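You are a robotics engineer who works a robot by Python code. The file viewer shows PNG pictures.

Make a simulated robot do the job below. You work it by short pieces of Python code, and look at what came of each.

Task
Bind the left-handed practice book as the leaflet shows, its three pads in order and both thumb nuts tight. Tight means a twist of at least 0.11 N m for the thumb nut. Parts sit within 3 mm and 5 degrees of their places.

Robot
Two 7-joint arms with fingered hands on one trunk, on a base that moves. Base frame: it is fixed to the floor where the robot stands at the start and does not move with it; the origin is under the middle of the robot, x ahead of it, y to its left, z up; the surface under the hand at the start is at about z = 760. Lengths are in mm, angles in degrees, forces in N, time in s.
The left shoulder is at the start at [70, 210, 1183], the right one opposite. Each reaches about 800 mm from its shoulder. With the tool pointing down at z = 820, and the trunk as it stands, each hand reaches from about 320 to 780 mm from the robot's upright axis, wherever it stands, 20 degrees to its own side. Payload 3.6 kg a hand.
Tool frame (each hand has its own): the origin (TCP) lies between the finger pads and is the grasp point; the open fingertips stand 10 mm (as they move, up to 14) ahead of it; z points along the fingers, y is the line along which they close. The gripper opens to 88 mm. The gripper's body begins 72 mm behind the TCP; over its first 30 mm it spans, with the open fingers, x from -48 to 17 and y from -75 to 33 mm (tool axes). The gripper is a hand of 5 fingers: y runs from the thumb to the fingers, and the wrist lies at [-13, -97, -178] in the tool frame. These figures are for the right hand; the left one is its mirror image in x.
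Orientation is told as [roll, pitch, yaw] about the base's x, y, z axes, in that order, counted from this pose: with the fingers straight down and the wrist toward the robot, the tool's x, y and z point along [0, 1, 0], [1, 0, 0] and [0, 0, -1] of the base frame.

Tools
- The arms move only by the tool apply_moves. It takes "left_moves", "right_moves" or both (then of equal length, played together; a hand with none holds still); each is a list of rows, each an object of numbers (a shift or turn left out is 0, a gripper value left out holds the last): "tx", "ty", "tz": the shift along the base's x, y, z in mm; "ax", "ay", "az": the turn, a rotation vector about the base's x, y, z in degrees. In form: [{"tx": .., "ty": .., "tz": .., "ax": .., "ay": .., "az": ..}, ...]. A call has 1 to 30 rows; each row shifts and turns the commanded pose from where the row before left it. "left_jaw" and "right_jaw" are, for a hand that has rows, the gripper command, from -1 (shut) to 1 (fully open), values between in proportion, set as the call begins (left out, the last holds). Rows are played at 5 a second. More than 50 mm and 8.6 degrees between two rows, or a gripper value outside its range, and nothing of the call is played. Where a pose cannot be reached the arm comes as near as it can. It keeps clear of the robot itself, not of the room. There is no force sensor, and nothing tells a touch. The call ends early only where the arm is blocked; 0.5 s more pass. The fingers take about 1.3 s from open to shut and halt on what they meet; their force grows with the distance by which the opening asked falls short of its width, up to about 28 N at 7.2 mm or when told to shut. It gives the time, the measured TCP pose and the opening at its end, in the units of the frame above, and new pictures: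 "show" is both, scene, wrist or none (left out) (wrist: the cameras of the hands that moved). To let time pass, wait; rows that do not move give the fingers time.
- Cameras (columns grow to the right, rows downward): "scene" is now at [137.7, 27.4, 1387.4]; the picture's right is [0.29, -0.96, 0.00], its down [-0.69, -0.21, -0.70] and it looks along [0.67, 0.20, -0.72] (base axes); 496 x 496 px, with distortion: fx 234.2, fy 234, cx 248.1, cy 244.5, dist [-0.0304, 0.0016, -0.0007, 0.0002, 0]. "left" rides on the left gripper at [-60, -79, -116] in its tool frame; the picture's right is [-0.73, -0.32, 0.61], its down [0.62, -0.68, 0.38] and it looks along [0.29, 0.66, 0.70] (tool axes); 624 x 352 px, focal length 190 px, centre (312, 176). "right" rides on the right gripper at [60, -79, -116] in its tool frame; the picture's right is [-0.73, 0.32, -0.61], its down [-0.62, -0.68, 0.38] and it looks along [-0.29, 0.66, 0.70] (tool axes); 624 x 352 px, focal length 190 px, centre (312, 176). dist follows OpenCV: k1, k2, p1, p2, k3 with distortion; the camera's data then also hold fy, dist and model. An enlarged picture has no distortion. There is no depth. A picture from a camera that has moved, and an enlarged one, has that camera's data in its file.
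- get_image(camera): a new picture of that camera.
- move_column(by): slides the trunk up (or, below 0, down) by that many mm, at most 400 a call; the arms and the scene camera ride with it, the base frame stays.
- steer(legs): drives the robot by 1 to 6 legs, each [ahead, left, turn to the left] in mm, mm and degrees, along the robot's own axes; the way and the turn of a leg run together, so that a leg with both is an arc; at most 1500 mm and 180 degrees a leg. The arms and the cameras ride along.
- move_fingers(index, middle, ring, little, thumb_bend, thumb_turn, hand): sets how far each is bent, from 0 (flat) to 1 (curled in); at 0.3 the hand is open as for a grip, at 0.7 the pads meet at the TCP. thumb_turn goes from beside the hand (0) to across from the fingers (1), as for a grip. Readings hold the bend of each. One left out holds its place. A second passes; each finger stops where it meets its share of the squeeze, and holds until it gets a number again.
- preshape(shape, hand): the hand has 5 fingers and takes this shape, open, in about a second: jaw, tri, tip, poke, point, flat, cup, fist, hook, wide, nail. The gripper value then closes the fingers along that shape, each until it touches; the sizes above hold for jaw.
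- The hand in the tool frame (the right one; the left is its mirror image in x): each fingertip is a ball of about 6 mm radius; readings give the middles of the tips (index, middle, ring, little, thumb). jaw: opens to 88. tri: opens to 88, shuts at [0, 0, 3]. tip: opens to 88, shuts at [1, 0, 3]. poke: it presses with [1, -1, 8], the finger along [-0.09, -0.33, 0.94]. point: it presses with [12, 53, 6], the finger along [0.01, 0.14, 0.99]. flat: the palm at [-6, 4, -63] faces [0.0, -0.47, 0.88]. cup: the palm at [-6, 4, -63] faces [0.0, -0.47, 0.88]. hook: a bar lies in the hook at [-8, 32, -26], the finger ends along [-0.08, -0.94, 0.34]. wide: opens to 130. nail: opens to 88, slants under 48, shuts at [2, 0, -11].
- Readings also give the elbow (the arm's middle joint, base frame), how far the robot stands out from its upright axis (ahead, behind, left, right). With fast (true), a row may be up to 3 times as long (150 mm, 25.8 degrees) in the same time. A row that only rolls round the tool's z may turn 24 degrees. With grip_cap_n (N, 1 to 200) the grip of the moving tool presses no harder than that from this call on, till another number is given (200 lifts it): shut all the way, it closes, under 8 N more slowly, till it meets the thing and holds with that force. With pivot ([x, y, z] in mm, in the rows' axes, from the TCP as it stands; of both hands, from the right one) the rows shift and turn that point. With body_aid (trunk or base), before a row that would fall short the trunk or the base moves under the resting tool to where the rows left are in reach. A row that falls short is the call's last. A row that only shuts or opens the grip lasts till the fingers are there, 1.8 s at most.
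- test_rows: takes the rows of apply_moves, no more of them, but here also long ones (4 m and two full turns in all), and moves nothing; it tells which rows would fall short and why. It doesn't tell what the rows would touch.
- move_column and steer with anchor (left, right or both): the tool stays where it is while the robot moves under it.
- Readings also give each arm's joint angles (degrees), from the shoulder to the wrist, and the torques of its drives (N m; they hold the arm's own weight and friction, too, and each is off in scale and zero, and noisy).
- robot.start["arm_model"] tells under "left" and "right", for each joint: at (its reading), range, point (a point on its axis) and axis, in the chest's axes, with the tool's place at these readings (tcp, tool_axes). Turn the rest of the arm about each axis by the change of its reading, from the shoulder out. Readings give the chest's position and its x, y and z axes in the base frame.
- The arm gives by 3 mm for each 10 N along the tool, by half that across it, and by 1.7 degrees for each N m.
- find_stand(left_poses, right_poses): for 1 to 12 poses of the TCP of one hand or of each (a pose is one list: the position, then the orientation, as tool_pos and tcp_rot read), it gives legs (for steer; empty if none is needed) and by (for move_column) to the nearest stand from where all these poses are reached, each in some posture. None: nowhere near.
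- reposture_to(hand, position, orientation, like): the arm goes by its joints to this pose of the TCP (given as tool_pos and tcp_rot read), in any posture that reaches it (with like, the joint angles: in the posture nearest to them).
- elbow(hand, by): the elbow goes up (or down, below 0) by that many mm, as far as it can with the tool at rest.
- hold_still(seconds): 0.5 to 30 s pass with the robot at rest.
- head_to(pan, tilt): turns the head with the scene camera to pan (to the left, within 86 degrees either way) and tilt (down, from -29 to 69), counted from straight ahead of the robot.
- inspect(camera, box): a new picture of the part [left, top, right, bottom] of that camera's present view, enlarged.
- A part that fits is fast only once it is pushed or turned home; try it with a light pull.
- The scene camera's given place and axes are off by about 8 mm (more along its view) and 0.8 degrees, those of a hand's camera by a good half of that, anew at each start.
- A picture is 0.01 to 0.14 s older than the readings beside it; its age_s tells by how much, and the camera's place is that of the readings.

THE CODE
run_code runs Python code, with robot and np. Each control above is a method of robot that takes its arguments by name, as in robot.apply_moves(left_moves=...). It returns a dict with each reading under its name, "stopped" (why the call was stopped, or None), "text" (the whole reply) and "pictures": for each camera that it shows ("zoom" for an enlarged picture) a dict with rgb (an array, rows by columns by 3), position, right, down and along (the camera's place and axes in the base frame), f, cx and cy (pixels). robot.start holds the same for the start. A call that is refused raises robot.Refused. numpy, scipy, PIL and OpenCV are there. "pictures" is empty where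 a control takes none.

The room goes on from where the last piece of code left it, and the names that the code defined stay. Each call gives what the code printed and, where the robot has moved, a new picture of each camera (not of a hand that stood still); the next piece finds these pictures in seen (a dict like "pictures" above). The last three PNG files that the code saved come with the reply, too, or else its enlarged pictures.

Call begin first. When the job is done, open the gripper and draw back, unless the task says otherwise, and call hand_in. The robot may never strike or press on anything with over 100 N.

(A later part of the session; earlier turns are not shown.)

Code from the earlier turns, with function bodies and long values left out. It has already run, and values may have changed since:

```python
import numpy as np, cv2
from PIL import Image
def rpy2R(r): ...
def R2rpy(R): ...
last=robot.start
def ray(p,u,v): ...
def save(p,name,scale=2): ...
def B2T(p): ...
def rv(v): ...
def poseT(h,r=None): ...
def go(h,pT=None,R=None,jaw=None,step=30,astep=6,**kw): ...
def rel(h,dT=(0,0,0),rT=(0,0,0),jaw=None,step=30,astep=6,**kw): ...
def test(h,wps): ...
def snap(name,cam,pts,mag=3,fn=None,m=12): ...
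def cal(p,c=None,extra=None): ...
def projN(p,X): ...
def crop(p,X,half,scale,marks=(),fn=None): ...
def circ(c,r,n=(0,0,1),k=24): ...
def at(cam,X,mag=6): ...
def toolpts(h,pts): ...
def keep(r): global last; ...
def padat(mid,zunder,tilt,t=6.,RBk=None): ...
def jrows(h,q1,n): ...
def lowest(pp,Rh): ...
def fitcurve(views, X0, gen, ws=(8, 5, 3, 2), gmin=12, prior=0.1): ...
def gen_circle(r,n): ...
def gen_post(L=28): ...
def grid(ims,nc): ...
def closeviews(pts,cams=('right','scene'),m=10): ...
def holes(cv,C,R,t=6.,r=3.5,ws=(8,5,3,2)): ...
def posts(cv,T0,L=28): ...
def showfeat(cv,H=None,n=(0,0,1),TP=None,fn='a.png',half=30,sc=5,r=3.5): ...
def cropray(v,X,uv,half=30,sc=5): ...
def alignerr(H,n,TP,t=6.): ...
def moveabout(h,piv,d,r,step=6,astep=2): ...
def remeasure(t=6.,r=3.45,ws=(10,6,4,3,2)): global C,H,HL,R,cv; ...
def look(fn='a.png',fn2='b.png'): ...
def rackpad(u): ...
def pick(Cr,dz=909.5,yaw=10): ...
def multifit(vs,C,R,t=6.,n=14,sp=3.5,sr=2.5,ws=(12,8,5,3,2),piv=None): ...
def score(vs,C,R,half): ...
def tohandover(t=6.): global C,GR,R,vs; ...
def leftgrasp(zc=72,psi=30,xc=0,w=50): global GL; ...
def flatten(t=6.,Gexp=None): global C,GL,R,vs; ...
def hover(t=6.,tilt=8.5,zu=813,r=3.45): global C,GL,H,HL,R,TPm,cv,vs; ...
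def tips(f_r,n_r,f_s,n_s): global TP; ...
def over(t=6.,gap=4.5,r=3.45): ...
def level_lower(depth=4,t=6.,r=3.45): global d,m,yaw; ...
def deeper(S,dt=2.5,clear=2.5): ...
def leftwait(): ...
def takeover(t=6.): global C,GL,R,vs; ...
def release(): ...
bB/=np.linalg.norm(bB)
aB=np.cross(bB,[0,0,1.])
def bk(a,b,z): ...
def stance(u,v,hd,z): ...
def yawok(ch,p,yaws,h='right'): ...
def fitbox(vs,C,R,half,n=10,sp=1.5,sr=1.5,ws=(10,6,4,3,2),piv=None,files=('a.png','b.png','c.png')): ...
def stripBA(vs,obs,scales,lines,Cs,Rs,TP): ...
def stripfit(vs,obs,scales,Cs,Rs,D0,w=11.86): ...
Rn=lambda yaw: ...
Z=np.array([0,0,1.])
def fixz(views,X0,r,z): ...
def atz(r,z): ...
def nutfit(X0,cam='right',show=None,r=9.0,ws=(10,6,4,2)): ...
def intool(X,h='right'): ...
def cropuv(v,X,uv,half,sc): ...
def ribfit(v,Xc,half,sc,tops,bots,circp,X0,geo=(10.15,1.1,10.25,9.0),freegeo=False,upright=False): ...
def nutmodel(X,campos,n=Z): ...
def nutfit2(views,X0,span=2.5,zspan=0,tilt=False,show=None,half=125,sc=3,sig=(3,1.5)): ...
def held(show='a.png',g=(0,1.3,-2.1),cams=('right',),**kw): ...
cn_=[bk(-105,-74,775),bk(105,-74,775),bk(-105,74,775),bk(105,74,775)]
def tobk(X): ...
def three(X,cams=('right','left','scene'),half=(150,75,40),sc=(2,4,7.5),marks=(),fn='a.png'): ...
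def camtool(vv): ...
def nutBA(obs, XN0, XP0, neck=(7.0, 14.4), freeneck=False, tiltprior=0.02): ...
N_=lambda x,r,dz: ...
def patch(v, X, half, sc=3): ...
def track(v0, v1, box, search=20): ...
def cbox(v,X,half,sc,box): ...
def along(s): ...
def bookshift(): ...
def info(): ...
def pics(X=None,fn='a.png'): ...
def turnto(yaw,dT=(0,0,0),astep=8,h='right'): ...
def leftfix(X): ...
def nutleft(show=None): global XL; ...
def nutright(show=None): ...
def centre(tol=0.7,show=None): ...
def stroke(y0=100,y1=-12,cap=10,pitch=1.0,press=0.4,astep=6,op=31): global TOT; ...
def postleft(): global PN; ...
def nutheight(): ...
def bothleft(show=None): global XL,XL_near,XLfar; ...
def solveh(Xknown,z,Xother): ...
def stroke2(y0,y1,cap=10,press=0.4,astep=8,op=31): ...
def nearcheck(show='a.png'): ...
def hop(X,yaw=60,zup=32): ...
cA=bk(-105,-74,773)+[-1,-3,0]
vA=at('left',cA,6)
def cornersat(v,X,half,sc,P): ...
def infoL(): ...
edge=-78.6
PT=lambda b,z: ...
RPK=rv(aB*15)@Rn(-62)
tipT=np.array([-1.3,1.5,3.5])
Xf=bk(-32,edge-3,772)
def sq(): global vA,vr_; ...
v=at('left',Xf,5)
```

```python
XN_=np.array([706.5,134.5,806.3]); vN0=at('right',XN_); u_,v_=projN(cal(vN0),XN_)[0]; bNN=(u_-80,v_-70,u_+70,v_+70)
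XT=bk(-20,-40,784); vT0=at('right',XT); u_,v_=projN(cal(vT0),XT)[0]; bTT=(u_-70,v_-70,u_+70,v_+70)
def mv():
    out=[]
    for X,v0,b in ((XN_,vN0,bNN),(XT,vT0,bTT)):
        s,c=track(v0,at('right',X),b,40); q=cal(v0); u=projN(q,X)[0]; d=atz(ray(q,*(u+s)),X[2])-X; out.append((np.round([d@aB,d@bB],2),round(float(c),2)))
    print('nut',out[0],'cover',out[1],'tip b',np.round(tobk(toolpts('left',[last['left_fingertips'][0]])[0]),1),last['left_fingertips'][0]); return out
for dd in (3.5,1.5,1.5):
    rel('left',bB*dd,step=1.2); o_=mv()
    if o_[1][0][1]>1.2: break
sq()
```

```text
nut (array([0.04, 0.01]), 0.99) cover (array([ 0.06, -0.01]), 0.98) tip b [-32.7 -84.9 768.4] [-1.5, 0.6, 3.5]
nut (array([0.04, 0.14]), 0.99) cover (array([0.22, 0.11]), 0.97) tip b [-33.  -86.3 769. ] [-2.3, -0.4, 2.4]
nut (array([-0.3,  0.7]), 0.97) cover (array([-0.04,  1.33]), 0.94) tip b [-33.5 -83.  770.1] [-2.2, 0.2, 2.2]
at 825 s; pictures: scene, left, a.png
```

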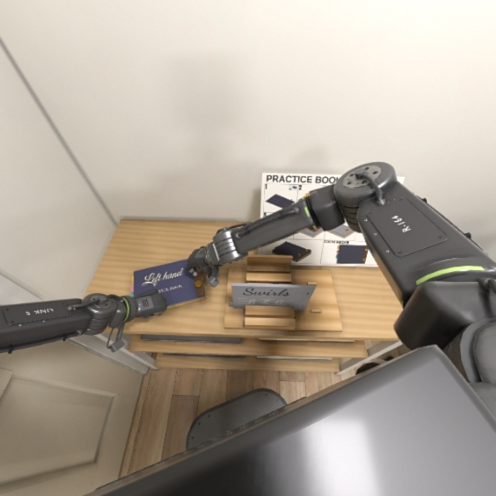

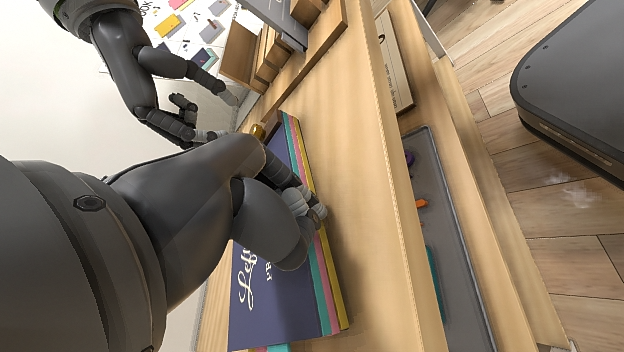

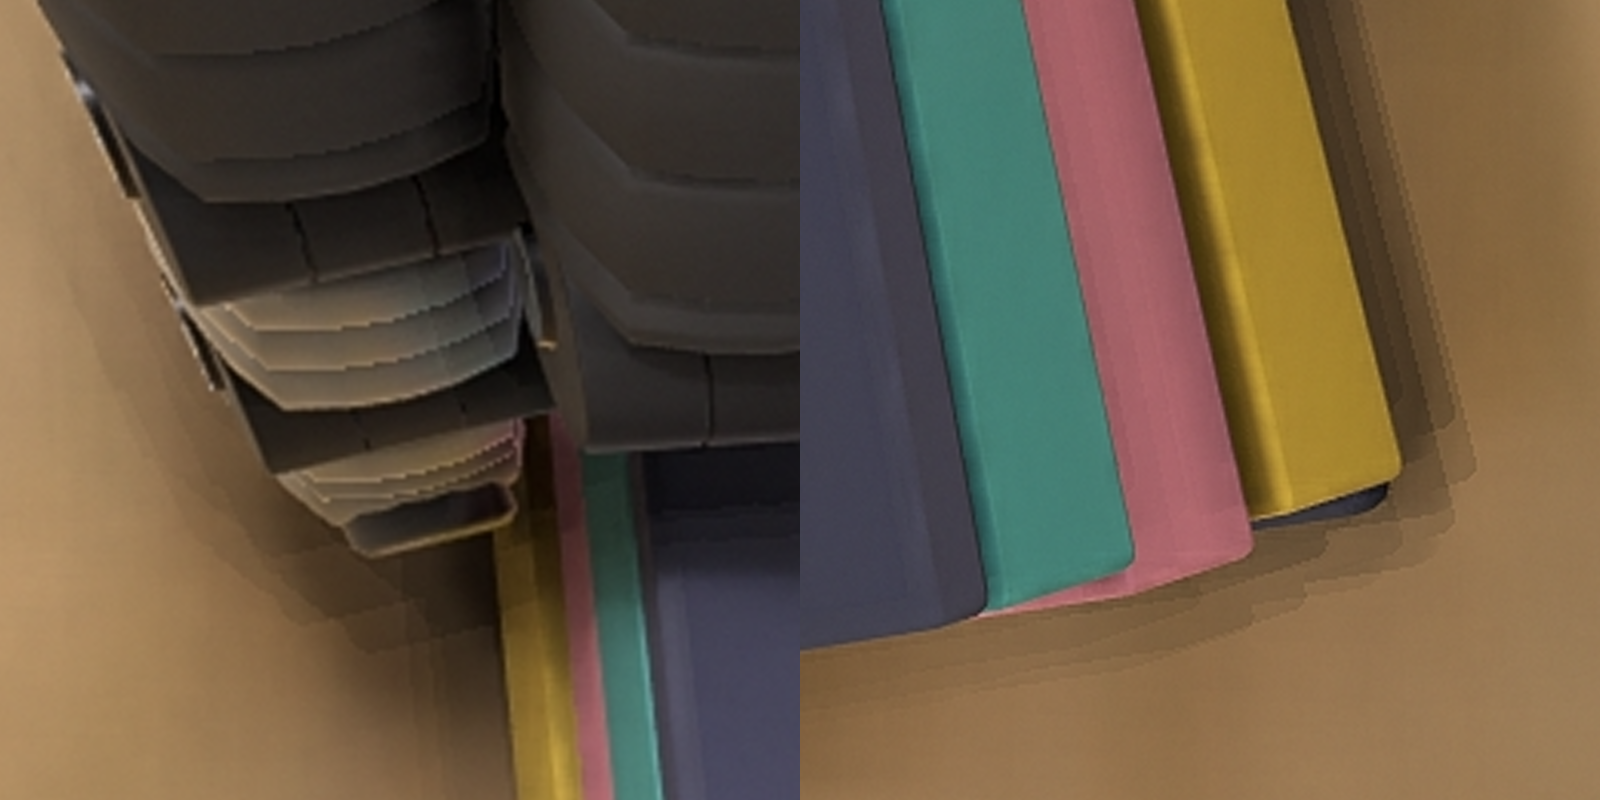

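```python
rel('left',-bB*5,step=2); rel('left',(0,0,45),step=12); rel('right',(20,20,50),step=20)
r=keep(robot.preshape(shape='poke',hand='right')); print(last['right_fingertips'],last['right_bend'])
r=keep(robot.move_column(by=-60,anchor='both')); info(); infoL(); print(last['chest position'])
RBL=rv(-aB*8)@rpy2R([0,-10,62]); print(R2rpy(RBL), (RBL@[-0.09,-0.33,0.94])@np.array([aB,bB,Z]).T)
tipR=np.array(last['right_fingertips'][0]); PR=lambda b,z,a=-12: bk(a,b,z)-RBL@tipR
print(PR(80,767)); 
for nm,pt in (('cam',[60,-79,-116]),('wrist',[-13,-97,-178])): print(nm,np.round(tobk(PR(80,767)+RBL@np.array(pt))))
test('right',[(PR(88,840),RBL),(PR(88,767),RBL),(PR(76,767),RBL)])
```

```text
[[1.8, 0.6, 3.1], [-7.0, -2.6, -36.7], [-21.1, -4.9, -44.4], [-32.5, -7.0, -45.2], [11.6, 2.2, -31.4]] [0.71, 0.91, 0.93, 0.91, 1.0, 0.88]
tcp [741.5 139.5 885.6] [ 0.3 -0.1 66.1] w 0.0 q [  95.   28. -120.   99.   60.  -30.   47.] tq [13.95, 0.1, 5.24, -0.1, -0.08, 0.33, 0.08] el [ 691. -213. 1202.]
L tcp [627.5 239.6 818.7] [ 14.7  -2.4 -62.7] q [  99.   37. -144.  107.   -8.   -3.   70.] tq [11.73, 0.49, 5.16, 0.21, -0.01, 0.13, 0.03] el [ 398.  438. 1212.]
[241.8, 27.0, 1195.7]
[ 5.521 -4.168 61.318] [ 0.177 -0.191 -0.966]
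[793.585 269.479 769.861]
cam [ 14. -16. 885.]
wrist [ 87.  21. 938.]
every row is in reach
right fingertips at the last pose, as now bent (base frame): [[700.0, 453.0, 767.0], [711.0, 442.0, 808.0], [724.0, 436.0, 813.0], [733.0, 431.0, 818.0], [699.0, 447.0, 805.0]]
at 831 s; pictures: scene, right, left
```

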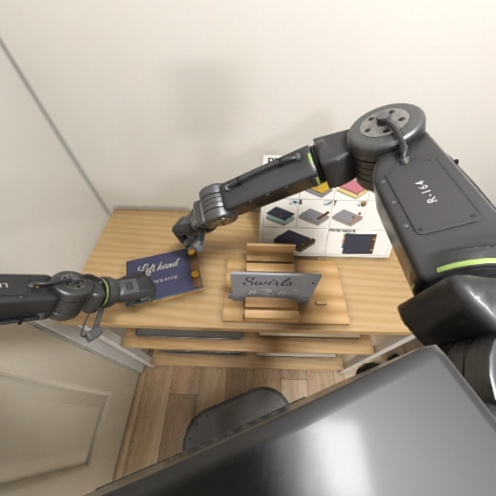

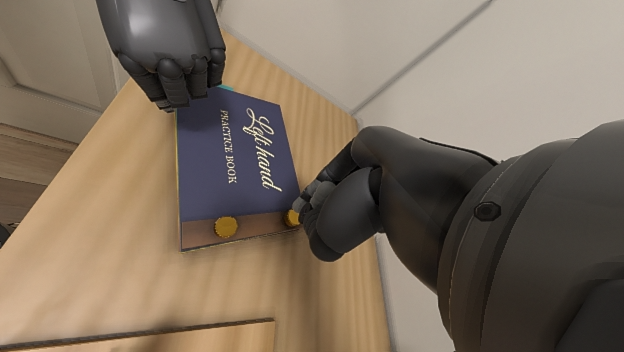

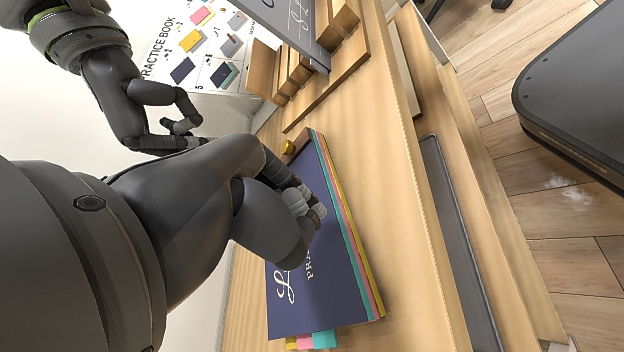

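```python
r=keep(robot.move_fingers(middle=1.0,ring=1.0,little=1.0,thumb_turn=0.15,thumb_bend=0.35,hand='right')); print(last['right_fingertips'],last['right_bend'])
tipR=np.array([1.5,0.8,3.2])
go('right',PR(88,840),RBL,step=20,astep=4); info()
go('right',PR(88,800),RBL,step=10); info(); print(tobk(toolpts('right',last['right_fingertips'])[0]),np.round(toolpts('right',last['right_fingertips'])))
Xg=bk(-12,80,790)
v=at('right',Xg,3); save(v,'a.png',2); v=at('scene',Xg,6); save(v,'c.png',2); v=at('left',Xg,3); save(v,'b.png',2)
```

```text
[[1.8, 0.6, 3.1], [-7.6, -6.1, -48.4], [-21.0, -8.1, -52.6], [-30.6, -7.9, -55.9], [16.9, -8.7, -17.3]] [0.71, 1.0, 1.0, 1.0, 0.52, 0.84]
tcp [803.3 271.5 843.7] [ 5.2 -3.7 61.1] w 47.2 q [  79.    3. -110.   51.   89.  -26.   15.] tq [17.12, -0.48, 4.01, 0.03, -0.01, 0.61, 0.14] el [ 656.  -83. 1126.]
tcp [798.2 272.9 802.8] [ 5.8 -4.4 61.1] w 58.4 q [  72.    0. -107.   43.   90.  -24.    7.] tq [16.05, -1.15, 3.34, 0.22, -0.02, 0.57, 0.13] el [ 641.  -72. 1096.]
[-13.827  85.515 799.952] [[797. 275. 800.]
 [804. 258. 850.]
 [815. 250. 852.]
 [824. 245. 855.]
 [727. 261. 820.]]
at 837 s; pictures: scene, right, a.png, c.png, b.png
```

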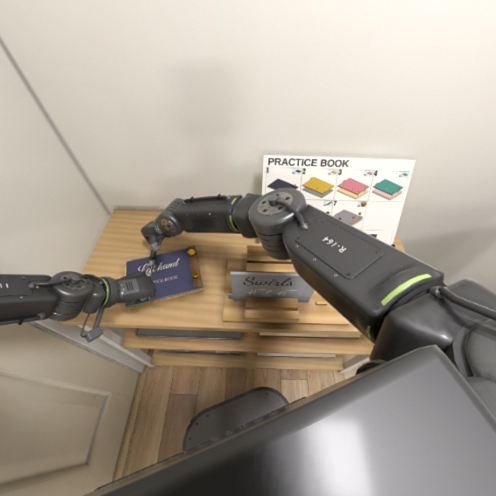

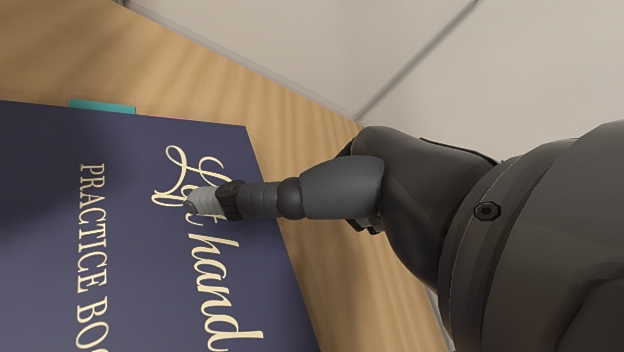

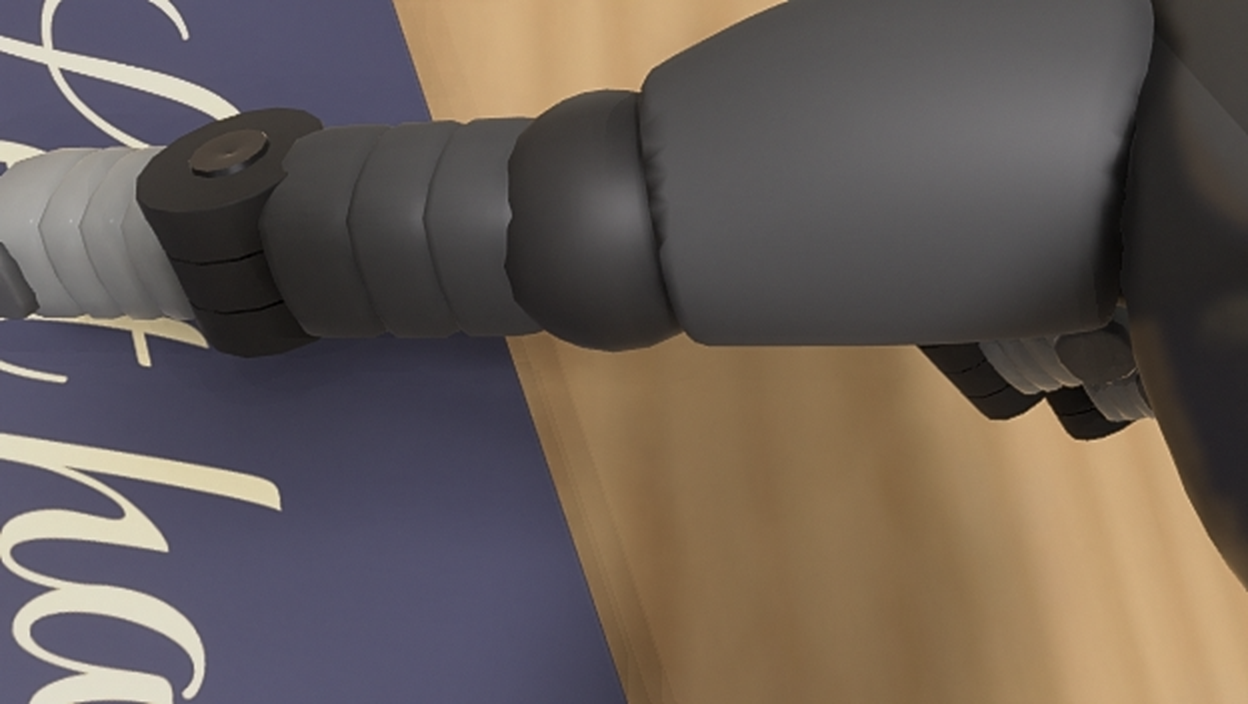

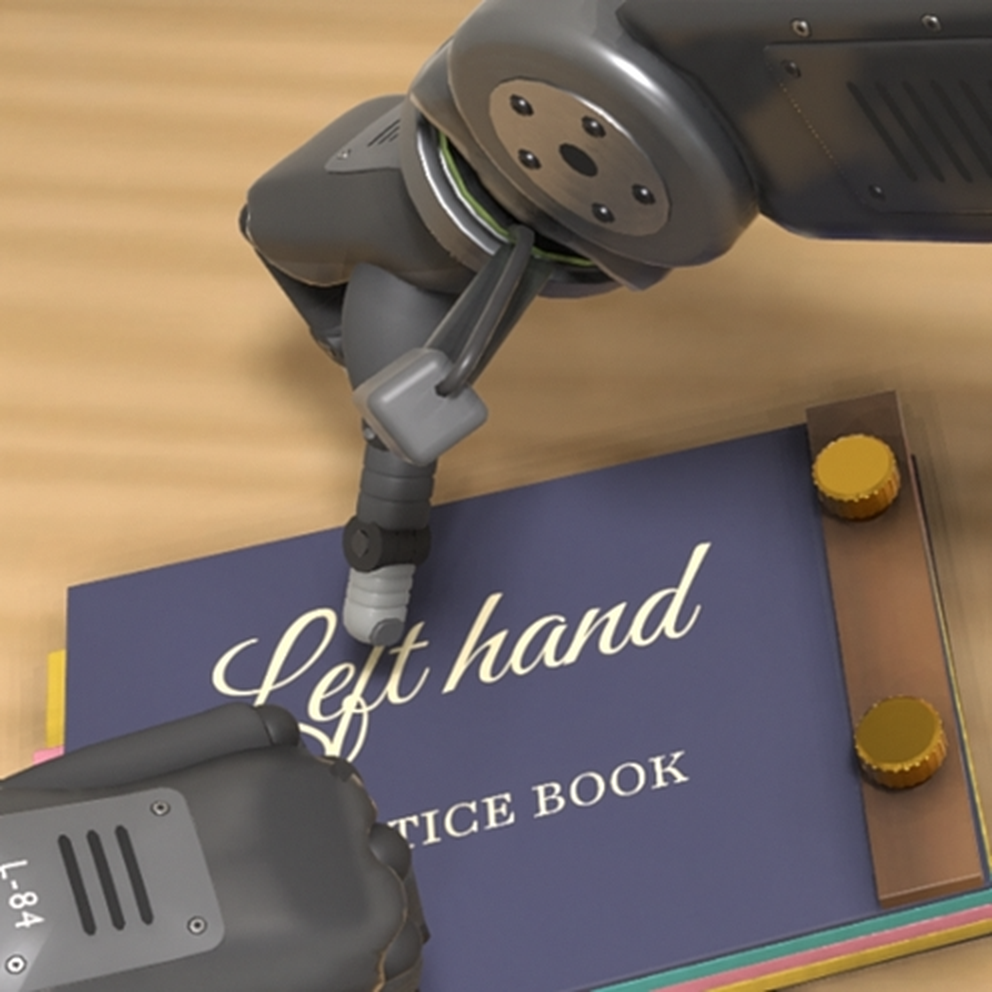

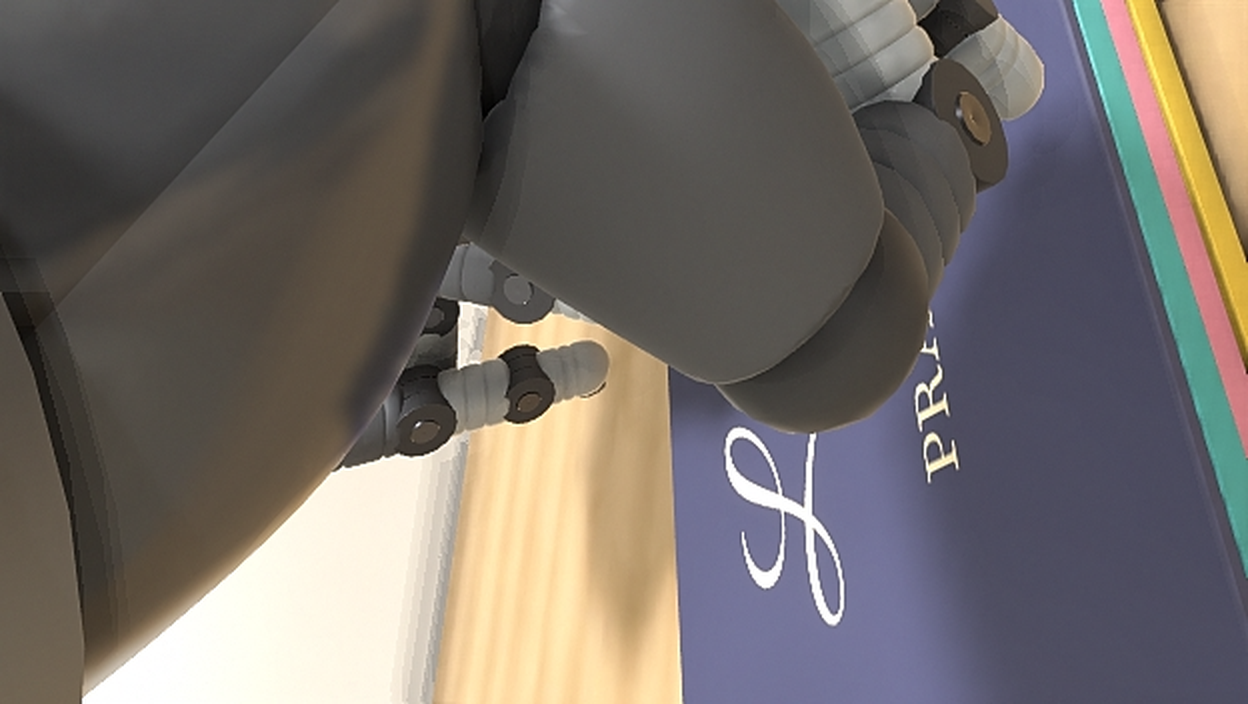

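```python
rel('right',(0,0,25),step=12)
for tb,tt in ((0.0,0.0),(1.0,0.0),(1.0,0.5)):
    keep(robot.move_fingers(thumb_turn=tt,thumb_bend=tb,hand='right')); keep(robot.hold_still(seconds=1.0))
    tp=toolpts('right',last['right_fingertips']); print(tb,tt,last['right_fingertips'][4],last['right_bend'],np.round(tobk(tp[4])-tobk(tp[0])))
    v=at('left',tp[0]+[0,0,25],3); save(v,{0.0:'a.png',1.0:'b.png'}[tb] if tt==0 else 'c.png',1)
```

```text
0.0 0.0 [90.1, -37.7, -77.5] [0.71, 1.0, 1.0, 1.0, 0.0, 0.05] [-28. -87.  86.]
1.0 0.0 [43.0, 33.7, -44.8] [0.71, 1.0, 1.0, 1.0, 0.93, 0.07] [-46.  -3.  54.]
1.0 0.5 [21.3, 30.0, -31.8] [0.71, 1.0, 1.0, 1.0, 1.0, 0.75] [-30.   9.  39.]
at 846 s; pictures: scene, right, a.png, b.png, c.png
```

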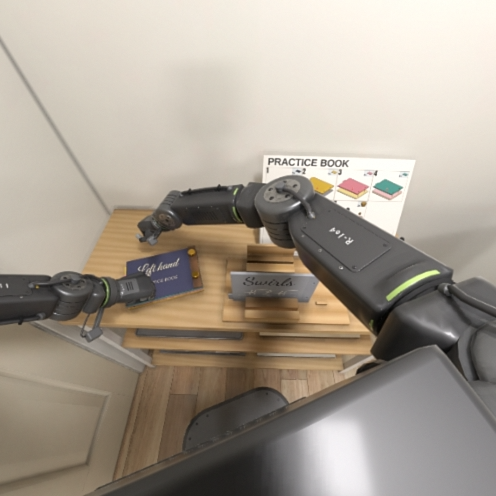

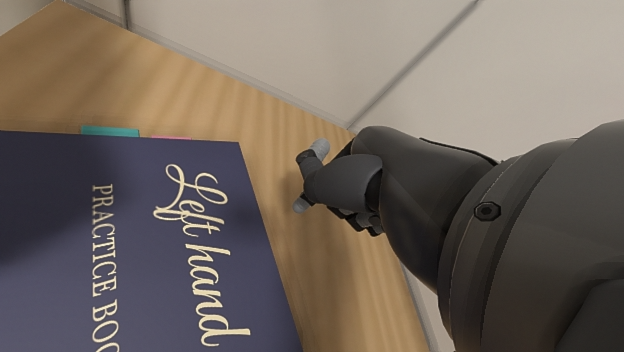

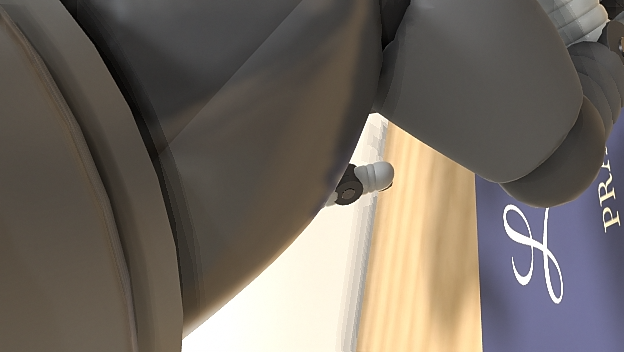

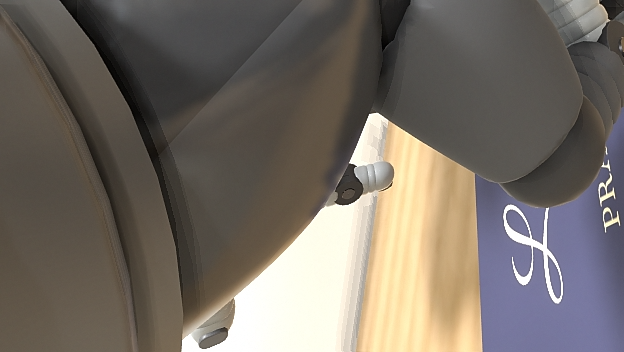

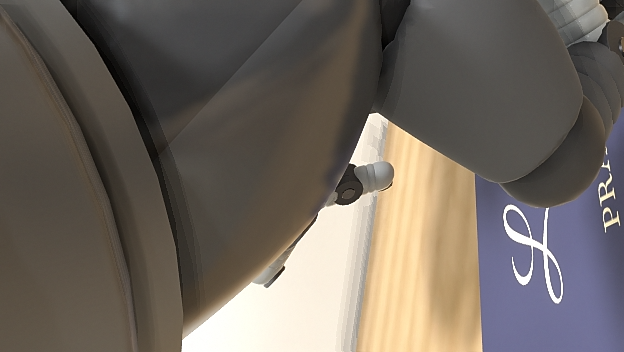

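```python
keep(robot.move_fingers(thumb_turn=0.0,thumb_bend=0.0,hand='right')); keep(robot.hold_still(seconds=1.5)); print(last['right_fingertips'])
go('right',PR(87,792),RBL,step=10); go('right',PR(87,774),RBL,step=5); info()
tp=toolpts('right',last['right_fingertips']); print(np.round(tobk(tp[0]),1))
Xg=bk(-12,80,778)
v=at('right',Xg,5); crop(v,Xg,150,3,[circ(tp[0],6,cal(v)['position']-tp[0],24),np.array([bk(a_,73.4,784) for a_ in range(-50,30,5)])],'a.png')
q=cal(v); vfar=v
v=at('scene',Xg,6); save(v,'c.png',2)
```

```text
[[1.8, 0.6, 3.1], [-7.6, -6.1, -48.4], [-21.0, -8.1, -52.6], [-30.7, -9.2, -55.9], [51.7, -59.6, -17.0]]
tcp [800.3 271.9 776.6] [ 5.3 -4.  61.1] w 95.3 q [  68.   -2. -102.   36.   91.  -24.   -0.] tq [15.76, -1.11, 3.25, 1.17, 0.03, 0.54, 0.2] el [ 624.  -64. 1072.]
[-12.2  87.1 773.7]
at 852 s; pictures: scene, right, a.png, c.png
```

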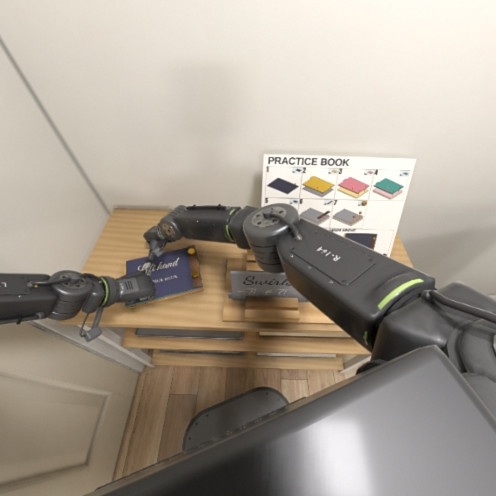

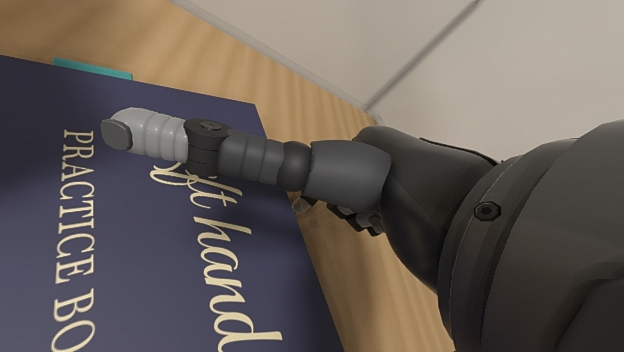

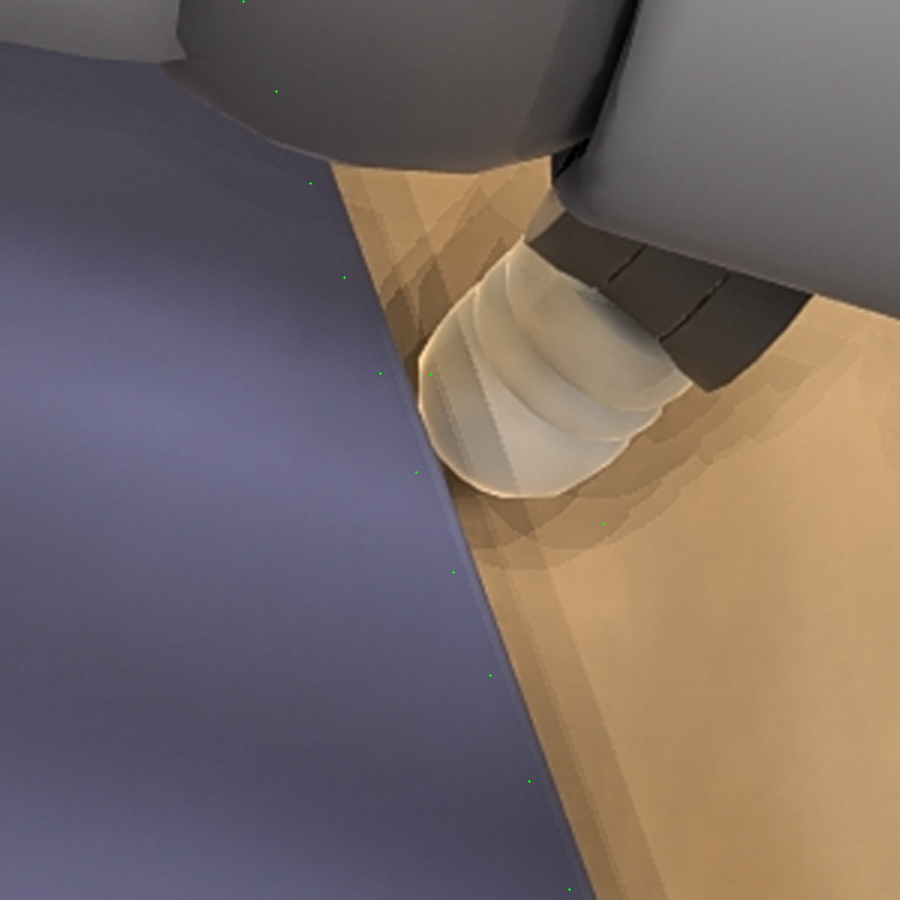

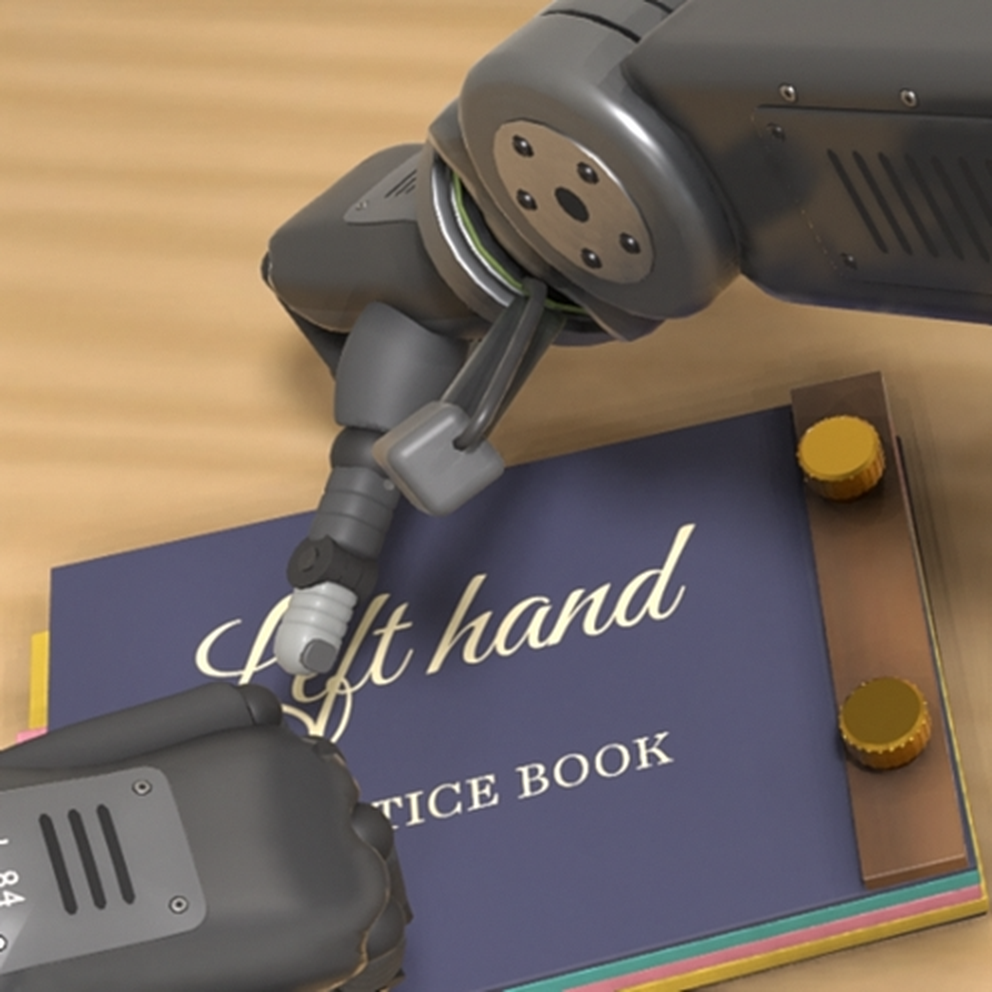

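```python
print(last['right_fingertips'])
vLn=at('left',XN_); u_,v_=projN(cal(vLn),XN_-[0,0,5])[0]; bLn=(u_-45,v_-45,u_+45,v_+45)
vLc=at('left',cA,5); u_,v_=projN(cal(vLc),cA+[0,0,-5])[0]; bLc=(u_-70,v_-70,u_+70,v_+60)
def mvL():
    out=[]
    for X,v0,b,mg in ((XN_,vLn,bLn,6),(cA,vLc,bLc,5)):
        s,c=track(v0,at('left',X,mg),b,30); q=cal(v0); u=projN(q,X)[0]; d=atz(ray(q,*(u+s)),X[2])-X; out.append((np.round([d@aB,d@bB],2),round(float(c),2)))
    print('nut',out[0],'corner',out[1],'R tip',np.round(tobk(toolpts('right',[last['right_fingertips'][0]])[0]),1),last['right_fingertips'][0],last['right_joint torques'][:4]); return out
vprev=at('right',Xg,5); u_,v_=projN(cal(vprev),bk(-12,40,784))[0]
XT2=bk(-10,30,784)
def covershift(v0,v1):
    u_,v_=projN(cal(v0),XT2)[0]; s,c=track(v0,v1,(u_-80,v_-80,u_+80,v_+80),40); q=cal(v0); dzv=projN(q,XT2+Z)[0]-projN(q,XT2)[0]
    return round(float(s@dzv/(dzv@dzv)),2),round(float(c),2)
v0=at('right',XT2,4)
for i in range(5):
    rel('right',(0,0,-2.5 if i<2 else -1.3),step=1.3); v1=at('right',XT2,4); print(i,covershift(v0,v1),end=' '); mvL()
v=at('right',Xg,5); crop(v,Xg,150,3,[],'a.png');
```

```text
[[1.8, 0.6, 3.1], [-7.6, -6.1, -48.4], [-21.0, -8.1, -52.6], [-30.7, -9.2, -55.9], [83.0, -48.8, -52.5]]
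0 (1.03, 0.99) nut (array([0.08, 0.06]), 0.99) corner (array([-0.02,  0.09]), 0.99) R tip [-12.6  86.4 772.2] [1.8, 0.6, 3.1] [15.43, -2.3, 3.72, 1.01]
1 (4.22, 0.98) nut (array([0.27, 0.06]), 0.97) corner (array([0.13, 0.1 ]), 0.99) R tip [-13.8  84.4 770.2] [1.8, 0.6, 3.1] [16.34, -1.2, 2.74, 0.95]
2 (6.5, 0.98) nut (array([0.18, 0.1 ]), 0.97) corner (array([0.07, 0.12]), 0.99) R tip [-12.1  85.9 768.5] [1.8, 0.6, 3.1] [15.83, -2.49, 2.97, 0.99]
3 (7.0, 0.97) nut (array([0.26, 0.13]), 0.96) corner (array([0.11, 0.14]), 0.99) R tip [-13.3  86.1 767.6] [1.8, 0.6, 3.1] [15.46, -2.25, 2.95, 0.59]
4 (7.99, 0.95) nut (array([0.22, 0.08]), 0.96) corner (array([0.1 , 0.13]), 0.99) R tip [-12.2  86.4 766.1] [1.8, 0.6, 3.1] [15.51, -2.74, 2.75, 0.58]
at 855 s; pictures: scene, right, a.png
```

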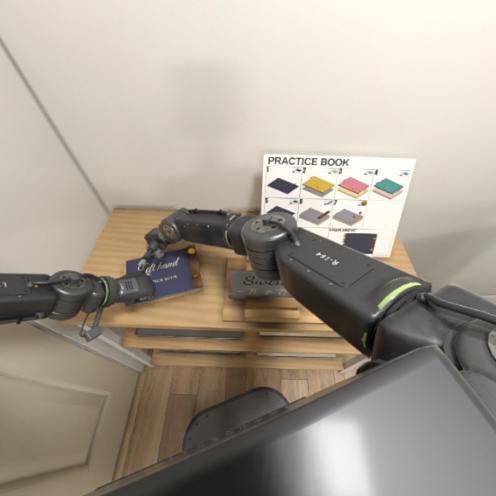

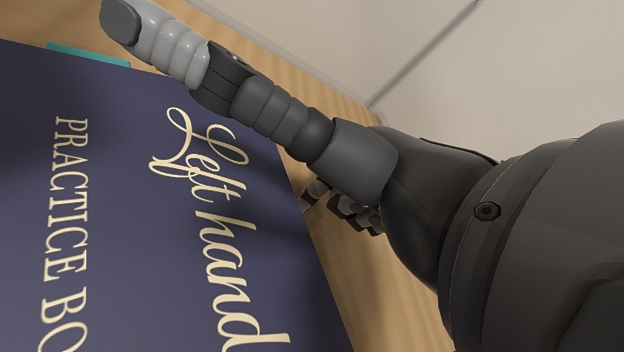

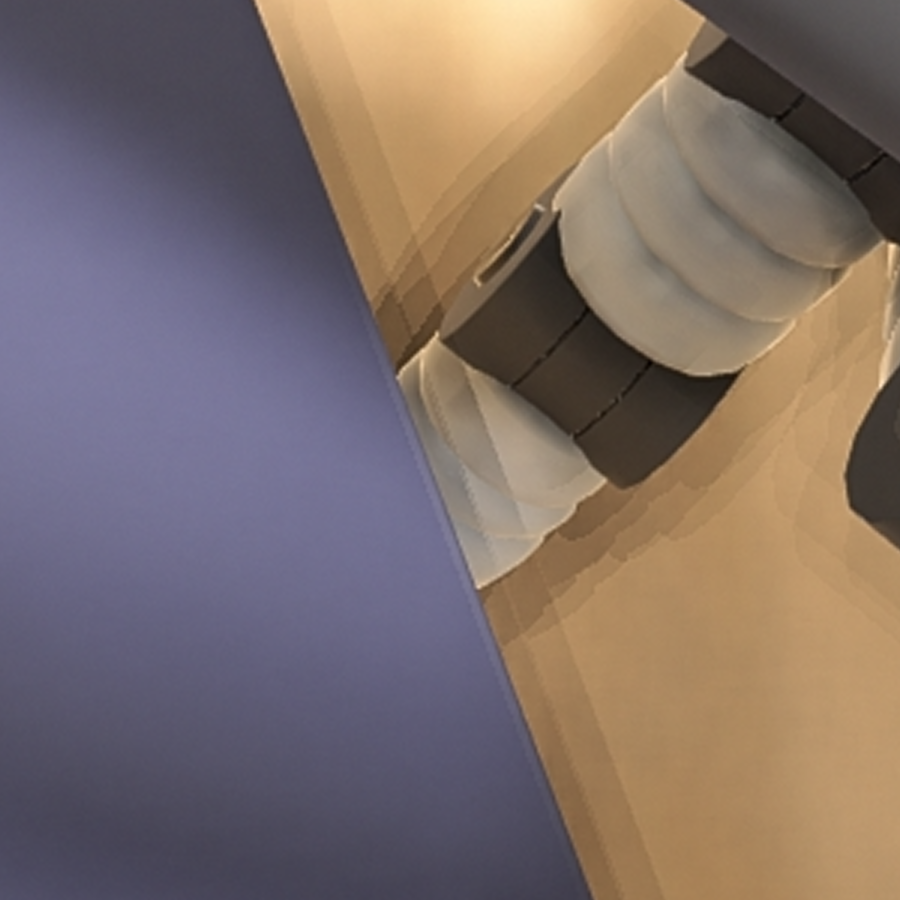

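```python
rel('right',(0,0,-0.5))
for i in range(7):
    rel('right',-bB*1.3); o_=mvL()
    if o_[1][0][1]<-0.35 or o_[0][0][1]<-0.35: break
v=at('right',Xg,5); crop(v,Xg,150,3,[],'a.png'); info()
```

```text
nut (array([0.03, 0.05]), 0.98) corner (array([0.04, 0.09]), 0.99) R tip [-13.8  84.1 766.3] [1.8, 0.6, 3.1] [15.14, -1.41, 1.88, 1.23]
nut (array([0.2 , 0.17]), 0.97) corner (array([0.06, 0.19]), 0.99) R tip [-12.7  84.4 766.4] [1.8, 0.6, 3.1] [14.99, -1.45, 2.45, 1.22]
nut (array([0.1 , 0.09]), 0.98) corner (array([0.03, 0.13]), 0.99) R tip [-13.   82.9 765.1] [1.8, 0.6, 3.1] [15.03, -1.51, 2.07, 0.82]
nut (array([0.09, 0.08]), 0.98) corner (array([0.04, 0.13]), 0.99) R tip [-13.3  81.4 765.5] [1.8, 0.6, 3.1] [15.15, -1.48, 2.47, 1.19]
nut (array([0.07, 0.06]), 0.99) corner (array([0.05, 0.11]), 0.99) R tip [-11.4  79.3 765.2] [1.8, 0.6, 3.1] [15.33, -1.8, 2.11, 1.23]
nut (array([0.34, 0.22]), 0.97) corner (array([0.05, 0.15]), 0.99) R tip [-11.7  78.  766.3] [1.8, 0.6, 3.1] [16.69, -0.75, 3.12, 0.65]
nut (array([-0.07, -0.04]), 0.99) corner (array([ 0.03, -0.06]), 0.99) R tip [-10.4  76.4 766.2] [1.8, 0.6, 3.1] [16.04, -1.39, 3.23, 1.14]
tcp [790.6 266.8 769.1] [ 5.3 -4.  61. ] w 109.3 q [  66.   -0. -100.   40.   82.  -24.    5.] tq [16.04, -1.39, 3.23, 1.14, 0.02, 0.33, 0.07] el [ 627.  -73. 1064.]
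at 859 s; pictures: scene, right, a.png
```

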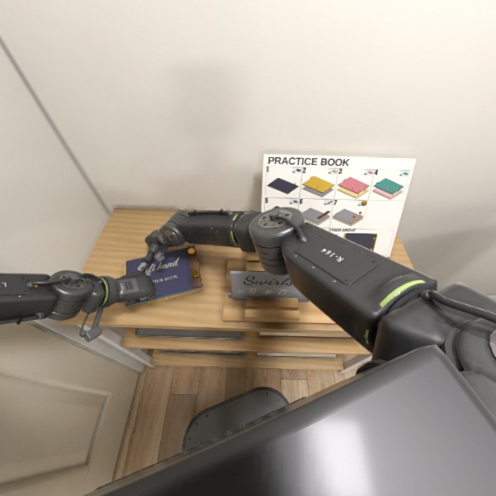

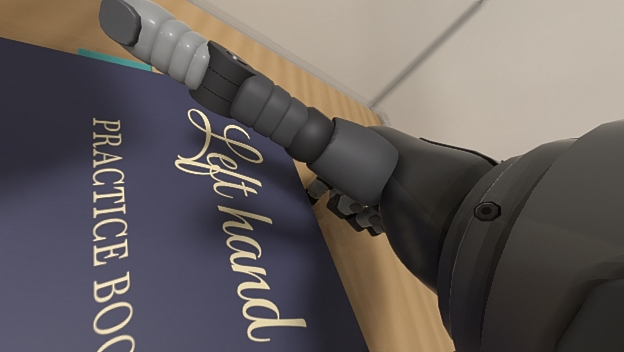

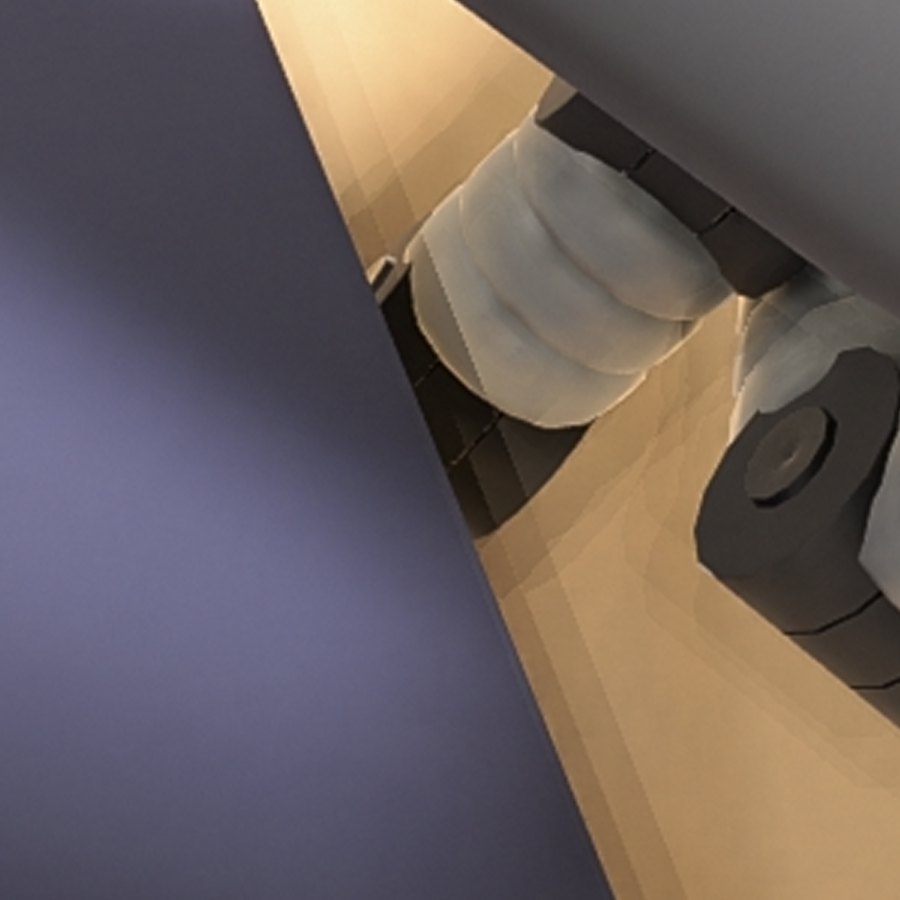

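```python
rel('right',-bB*1.2); o_=mvL()
vT0=at('right',XT2,4); u_,v_=projN(cal(vT0),XT2)[0]; bTT=(u_-80,v_-80,u_+80,v_+80)
o,R=poseT('left'); print(tobk(o+R@tipT))
go('left',PT(edge-11,790),RPK,step=10); go('left',PT(edge-11,776),RPK,step=5); go('left',PT(edge-9,769.3),RPK,step=2); infoL()
print(tobk(toolpts('left',[last['left_fingertips'][0]])[0]))
def cornerpic(fn='a.png'):
    global vA
    vA=at('left',cA,4); crop(vA,cA,110,4,[],fn)
cornerpic(); v=at('left',Xf,5); save(v,'b.png',1)
```

```text
nut (array([ 0.02, -0.02]), 0.99) corner (array([ 0.01, -0.1 ]), 0.99) R tip [-12.   75.6 765.5] [1.8, 0.6, 3.1] [14.91, -1.61, 2.69, 1.8]
[-32.753 -86.824 814.151]
L tcp [629.1 238.3 772.7] [ 15.1  -2.6 -62.2] q [  89.   37. -138.  101.  -10.   -4.   67.] tq [11.89, 0.27, 5.22, 0.55, -0.02, 0.13, -0.03] el [ 402.  436. 1167.]
[-32.035 -86.753 769.147]
at 863 s; pictures: scene, left, a.png, b.png
```

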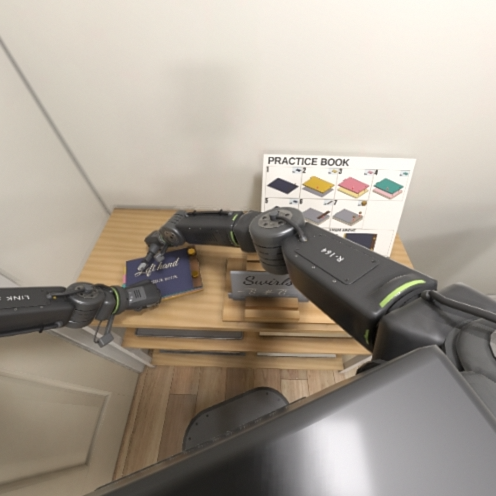

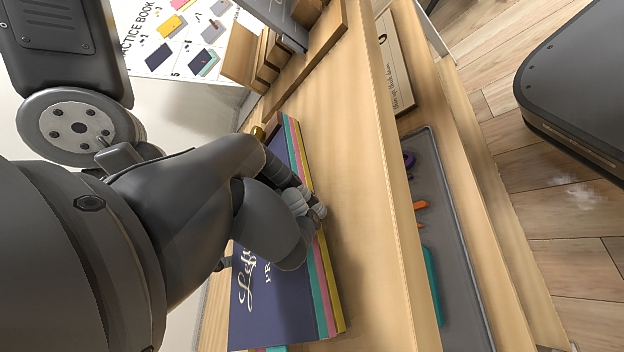

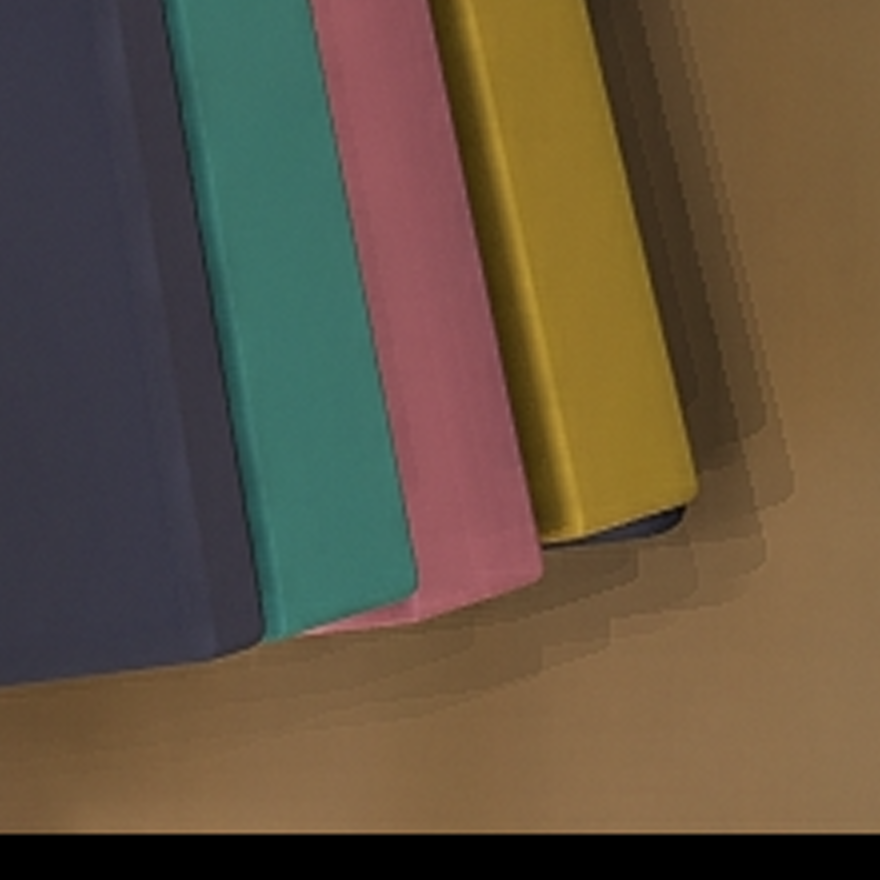

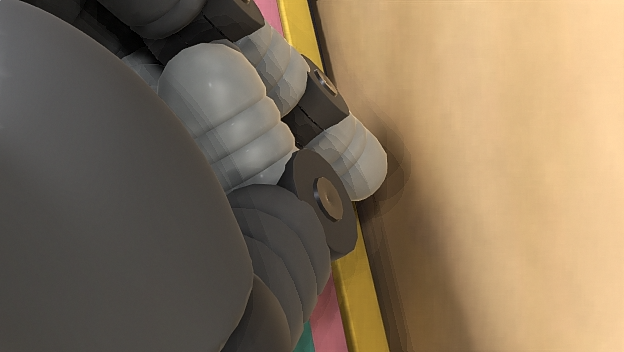

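```python
vS0=at('scene',XN_); u_,v_=projN(cal(vS0),XN_-[0,0,3])[0]; bSN=(u_-28,v_-28,u_+28,v_+28)
def mv2():
    out=[]
    for X,cam,mg,v0,b in ((XN_,'scene',6,vS0,bSN),(XT2,'right',4,vT0,bTT)):
        s,c=track(v0,at(cam,X,mg),b,30); q=cal(v0); u=projN(q,X)[0]; d=atz(ray(q,*(u+s)),X[2])-X; out.append((np.round([d@aB,d@bB],2),round(float(c),2)))
    print('nut',out[0],'cover',out[1],'L',np.round(tobk(toolpts('left',[last['left_fingertips'][0]])[0]),1),last['left_fingertips'][0],'R',np.round(tobk(toolpts('right',[last['right_fingertips'][0]])[0]),1),last['right_fingertips'][0]); return out
ims=[]
for dd in (3.0,1.3,1.3,1.3):
    rel('left',bB*dd,step=1.3); o_=mv2(); vA=at('left',cA,4); ims.append(crop(vA,cA+[0,0,-6],80,3))
    if o_[1][0][1]>2.3: break
Image.fromarray(np.hstack(ims)).save('a.png')
```

```text
nut (array([0.  , 0.03]), 1.0) cover (array([0.21, 0.22]), 1.0) L [-31.9 -84.  768.4] [-2.5, -0.2, 3.0] R [-12.1  75.5 765.6] [1.8, 0.6, 3.1]
nut (array([0.01, 0.13]), 0.99) cover (array([0.25, 0.49]), 1.0) L [-31.9 -83.6 770.8] [-1.5, 0.1, 1.4] R [-12.1  75.5 765.6] [1.8, 0.6, 3.1]
nut (array([-0.53,  0.42]), 0.97) cover (array([-0.19,  1.26]), 0.98) L [-32.1 -82.  772.3] [-1.5, 0.1, 1.4] R [-12.9  75.9 766.2] [2.2, 1.8, 2.7]
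nut (array([-1.24,  0.6 ]), 0.97) cover (array([-0.63,  2.04]), 0.93) L [-33.2 -81.9 770.8] [-1.8, -1.1, 1.4] R [-12.9  76.1 766.3] [2.2, 1.8, 2.7]
at 865 s; pictures: scene, left, a.png
```

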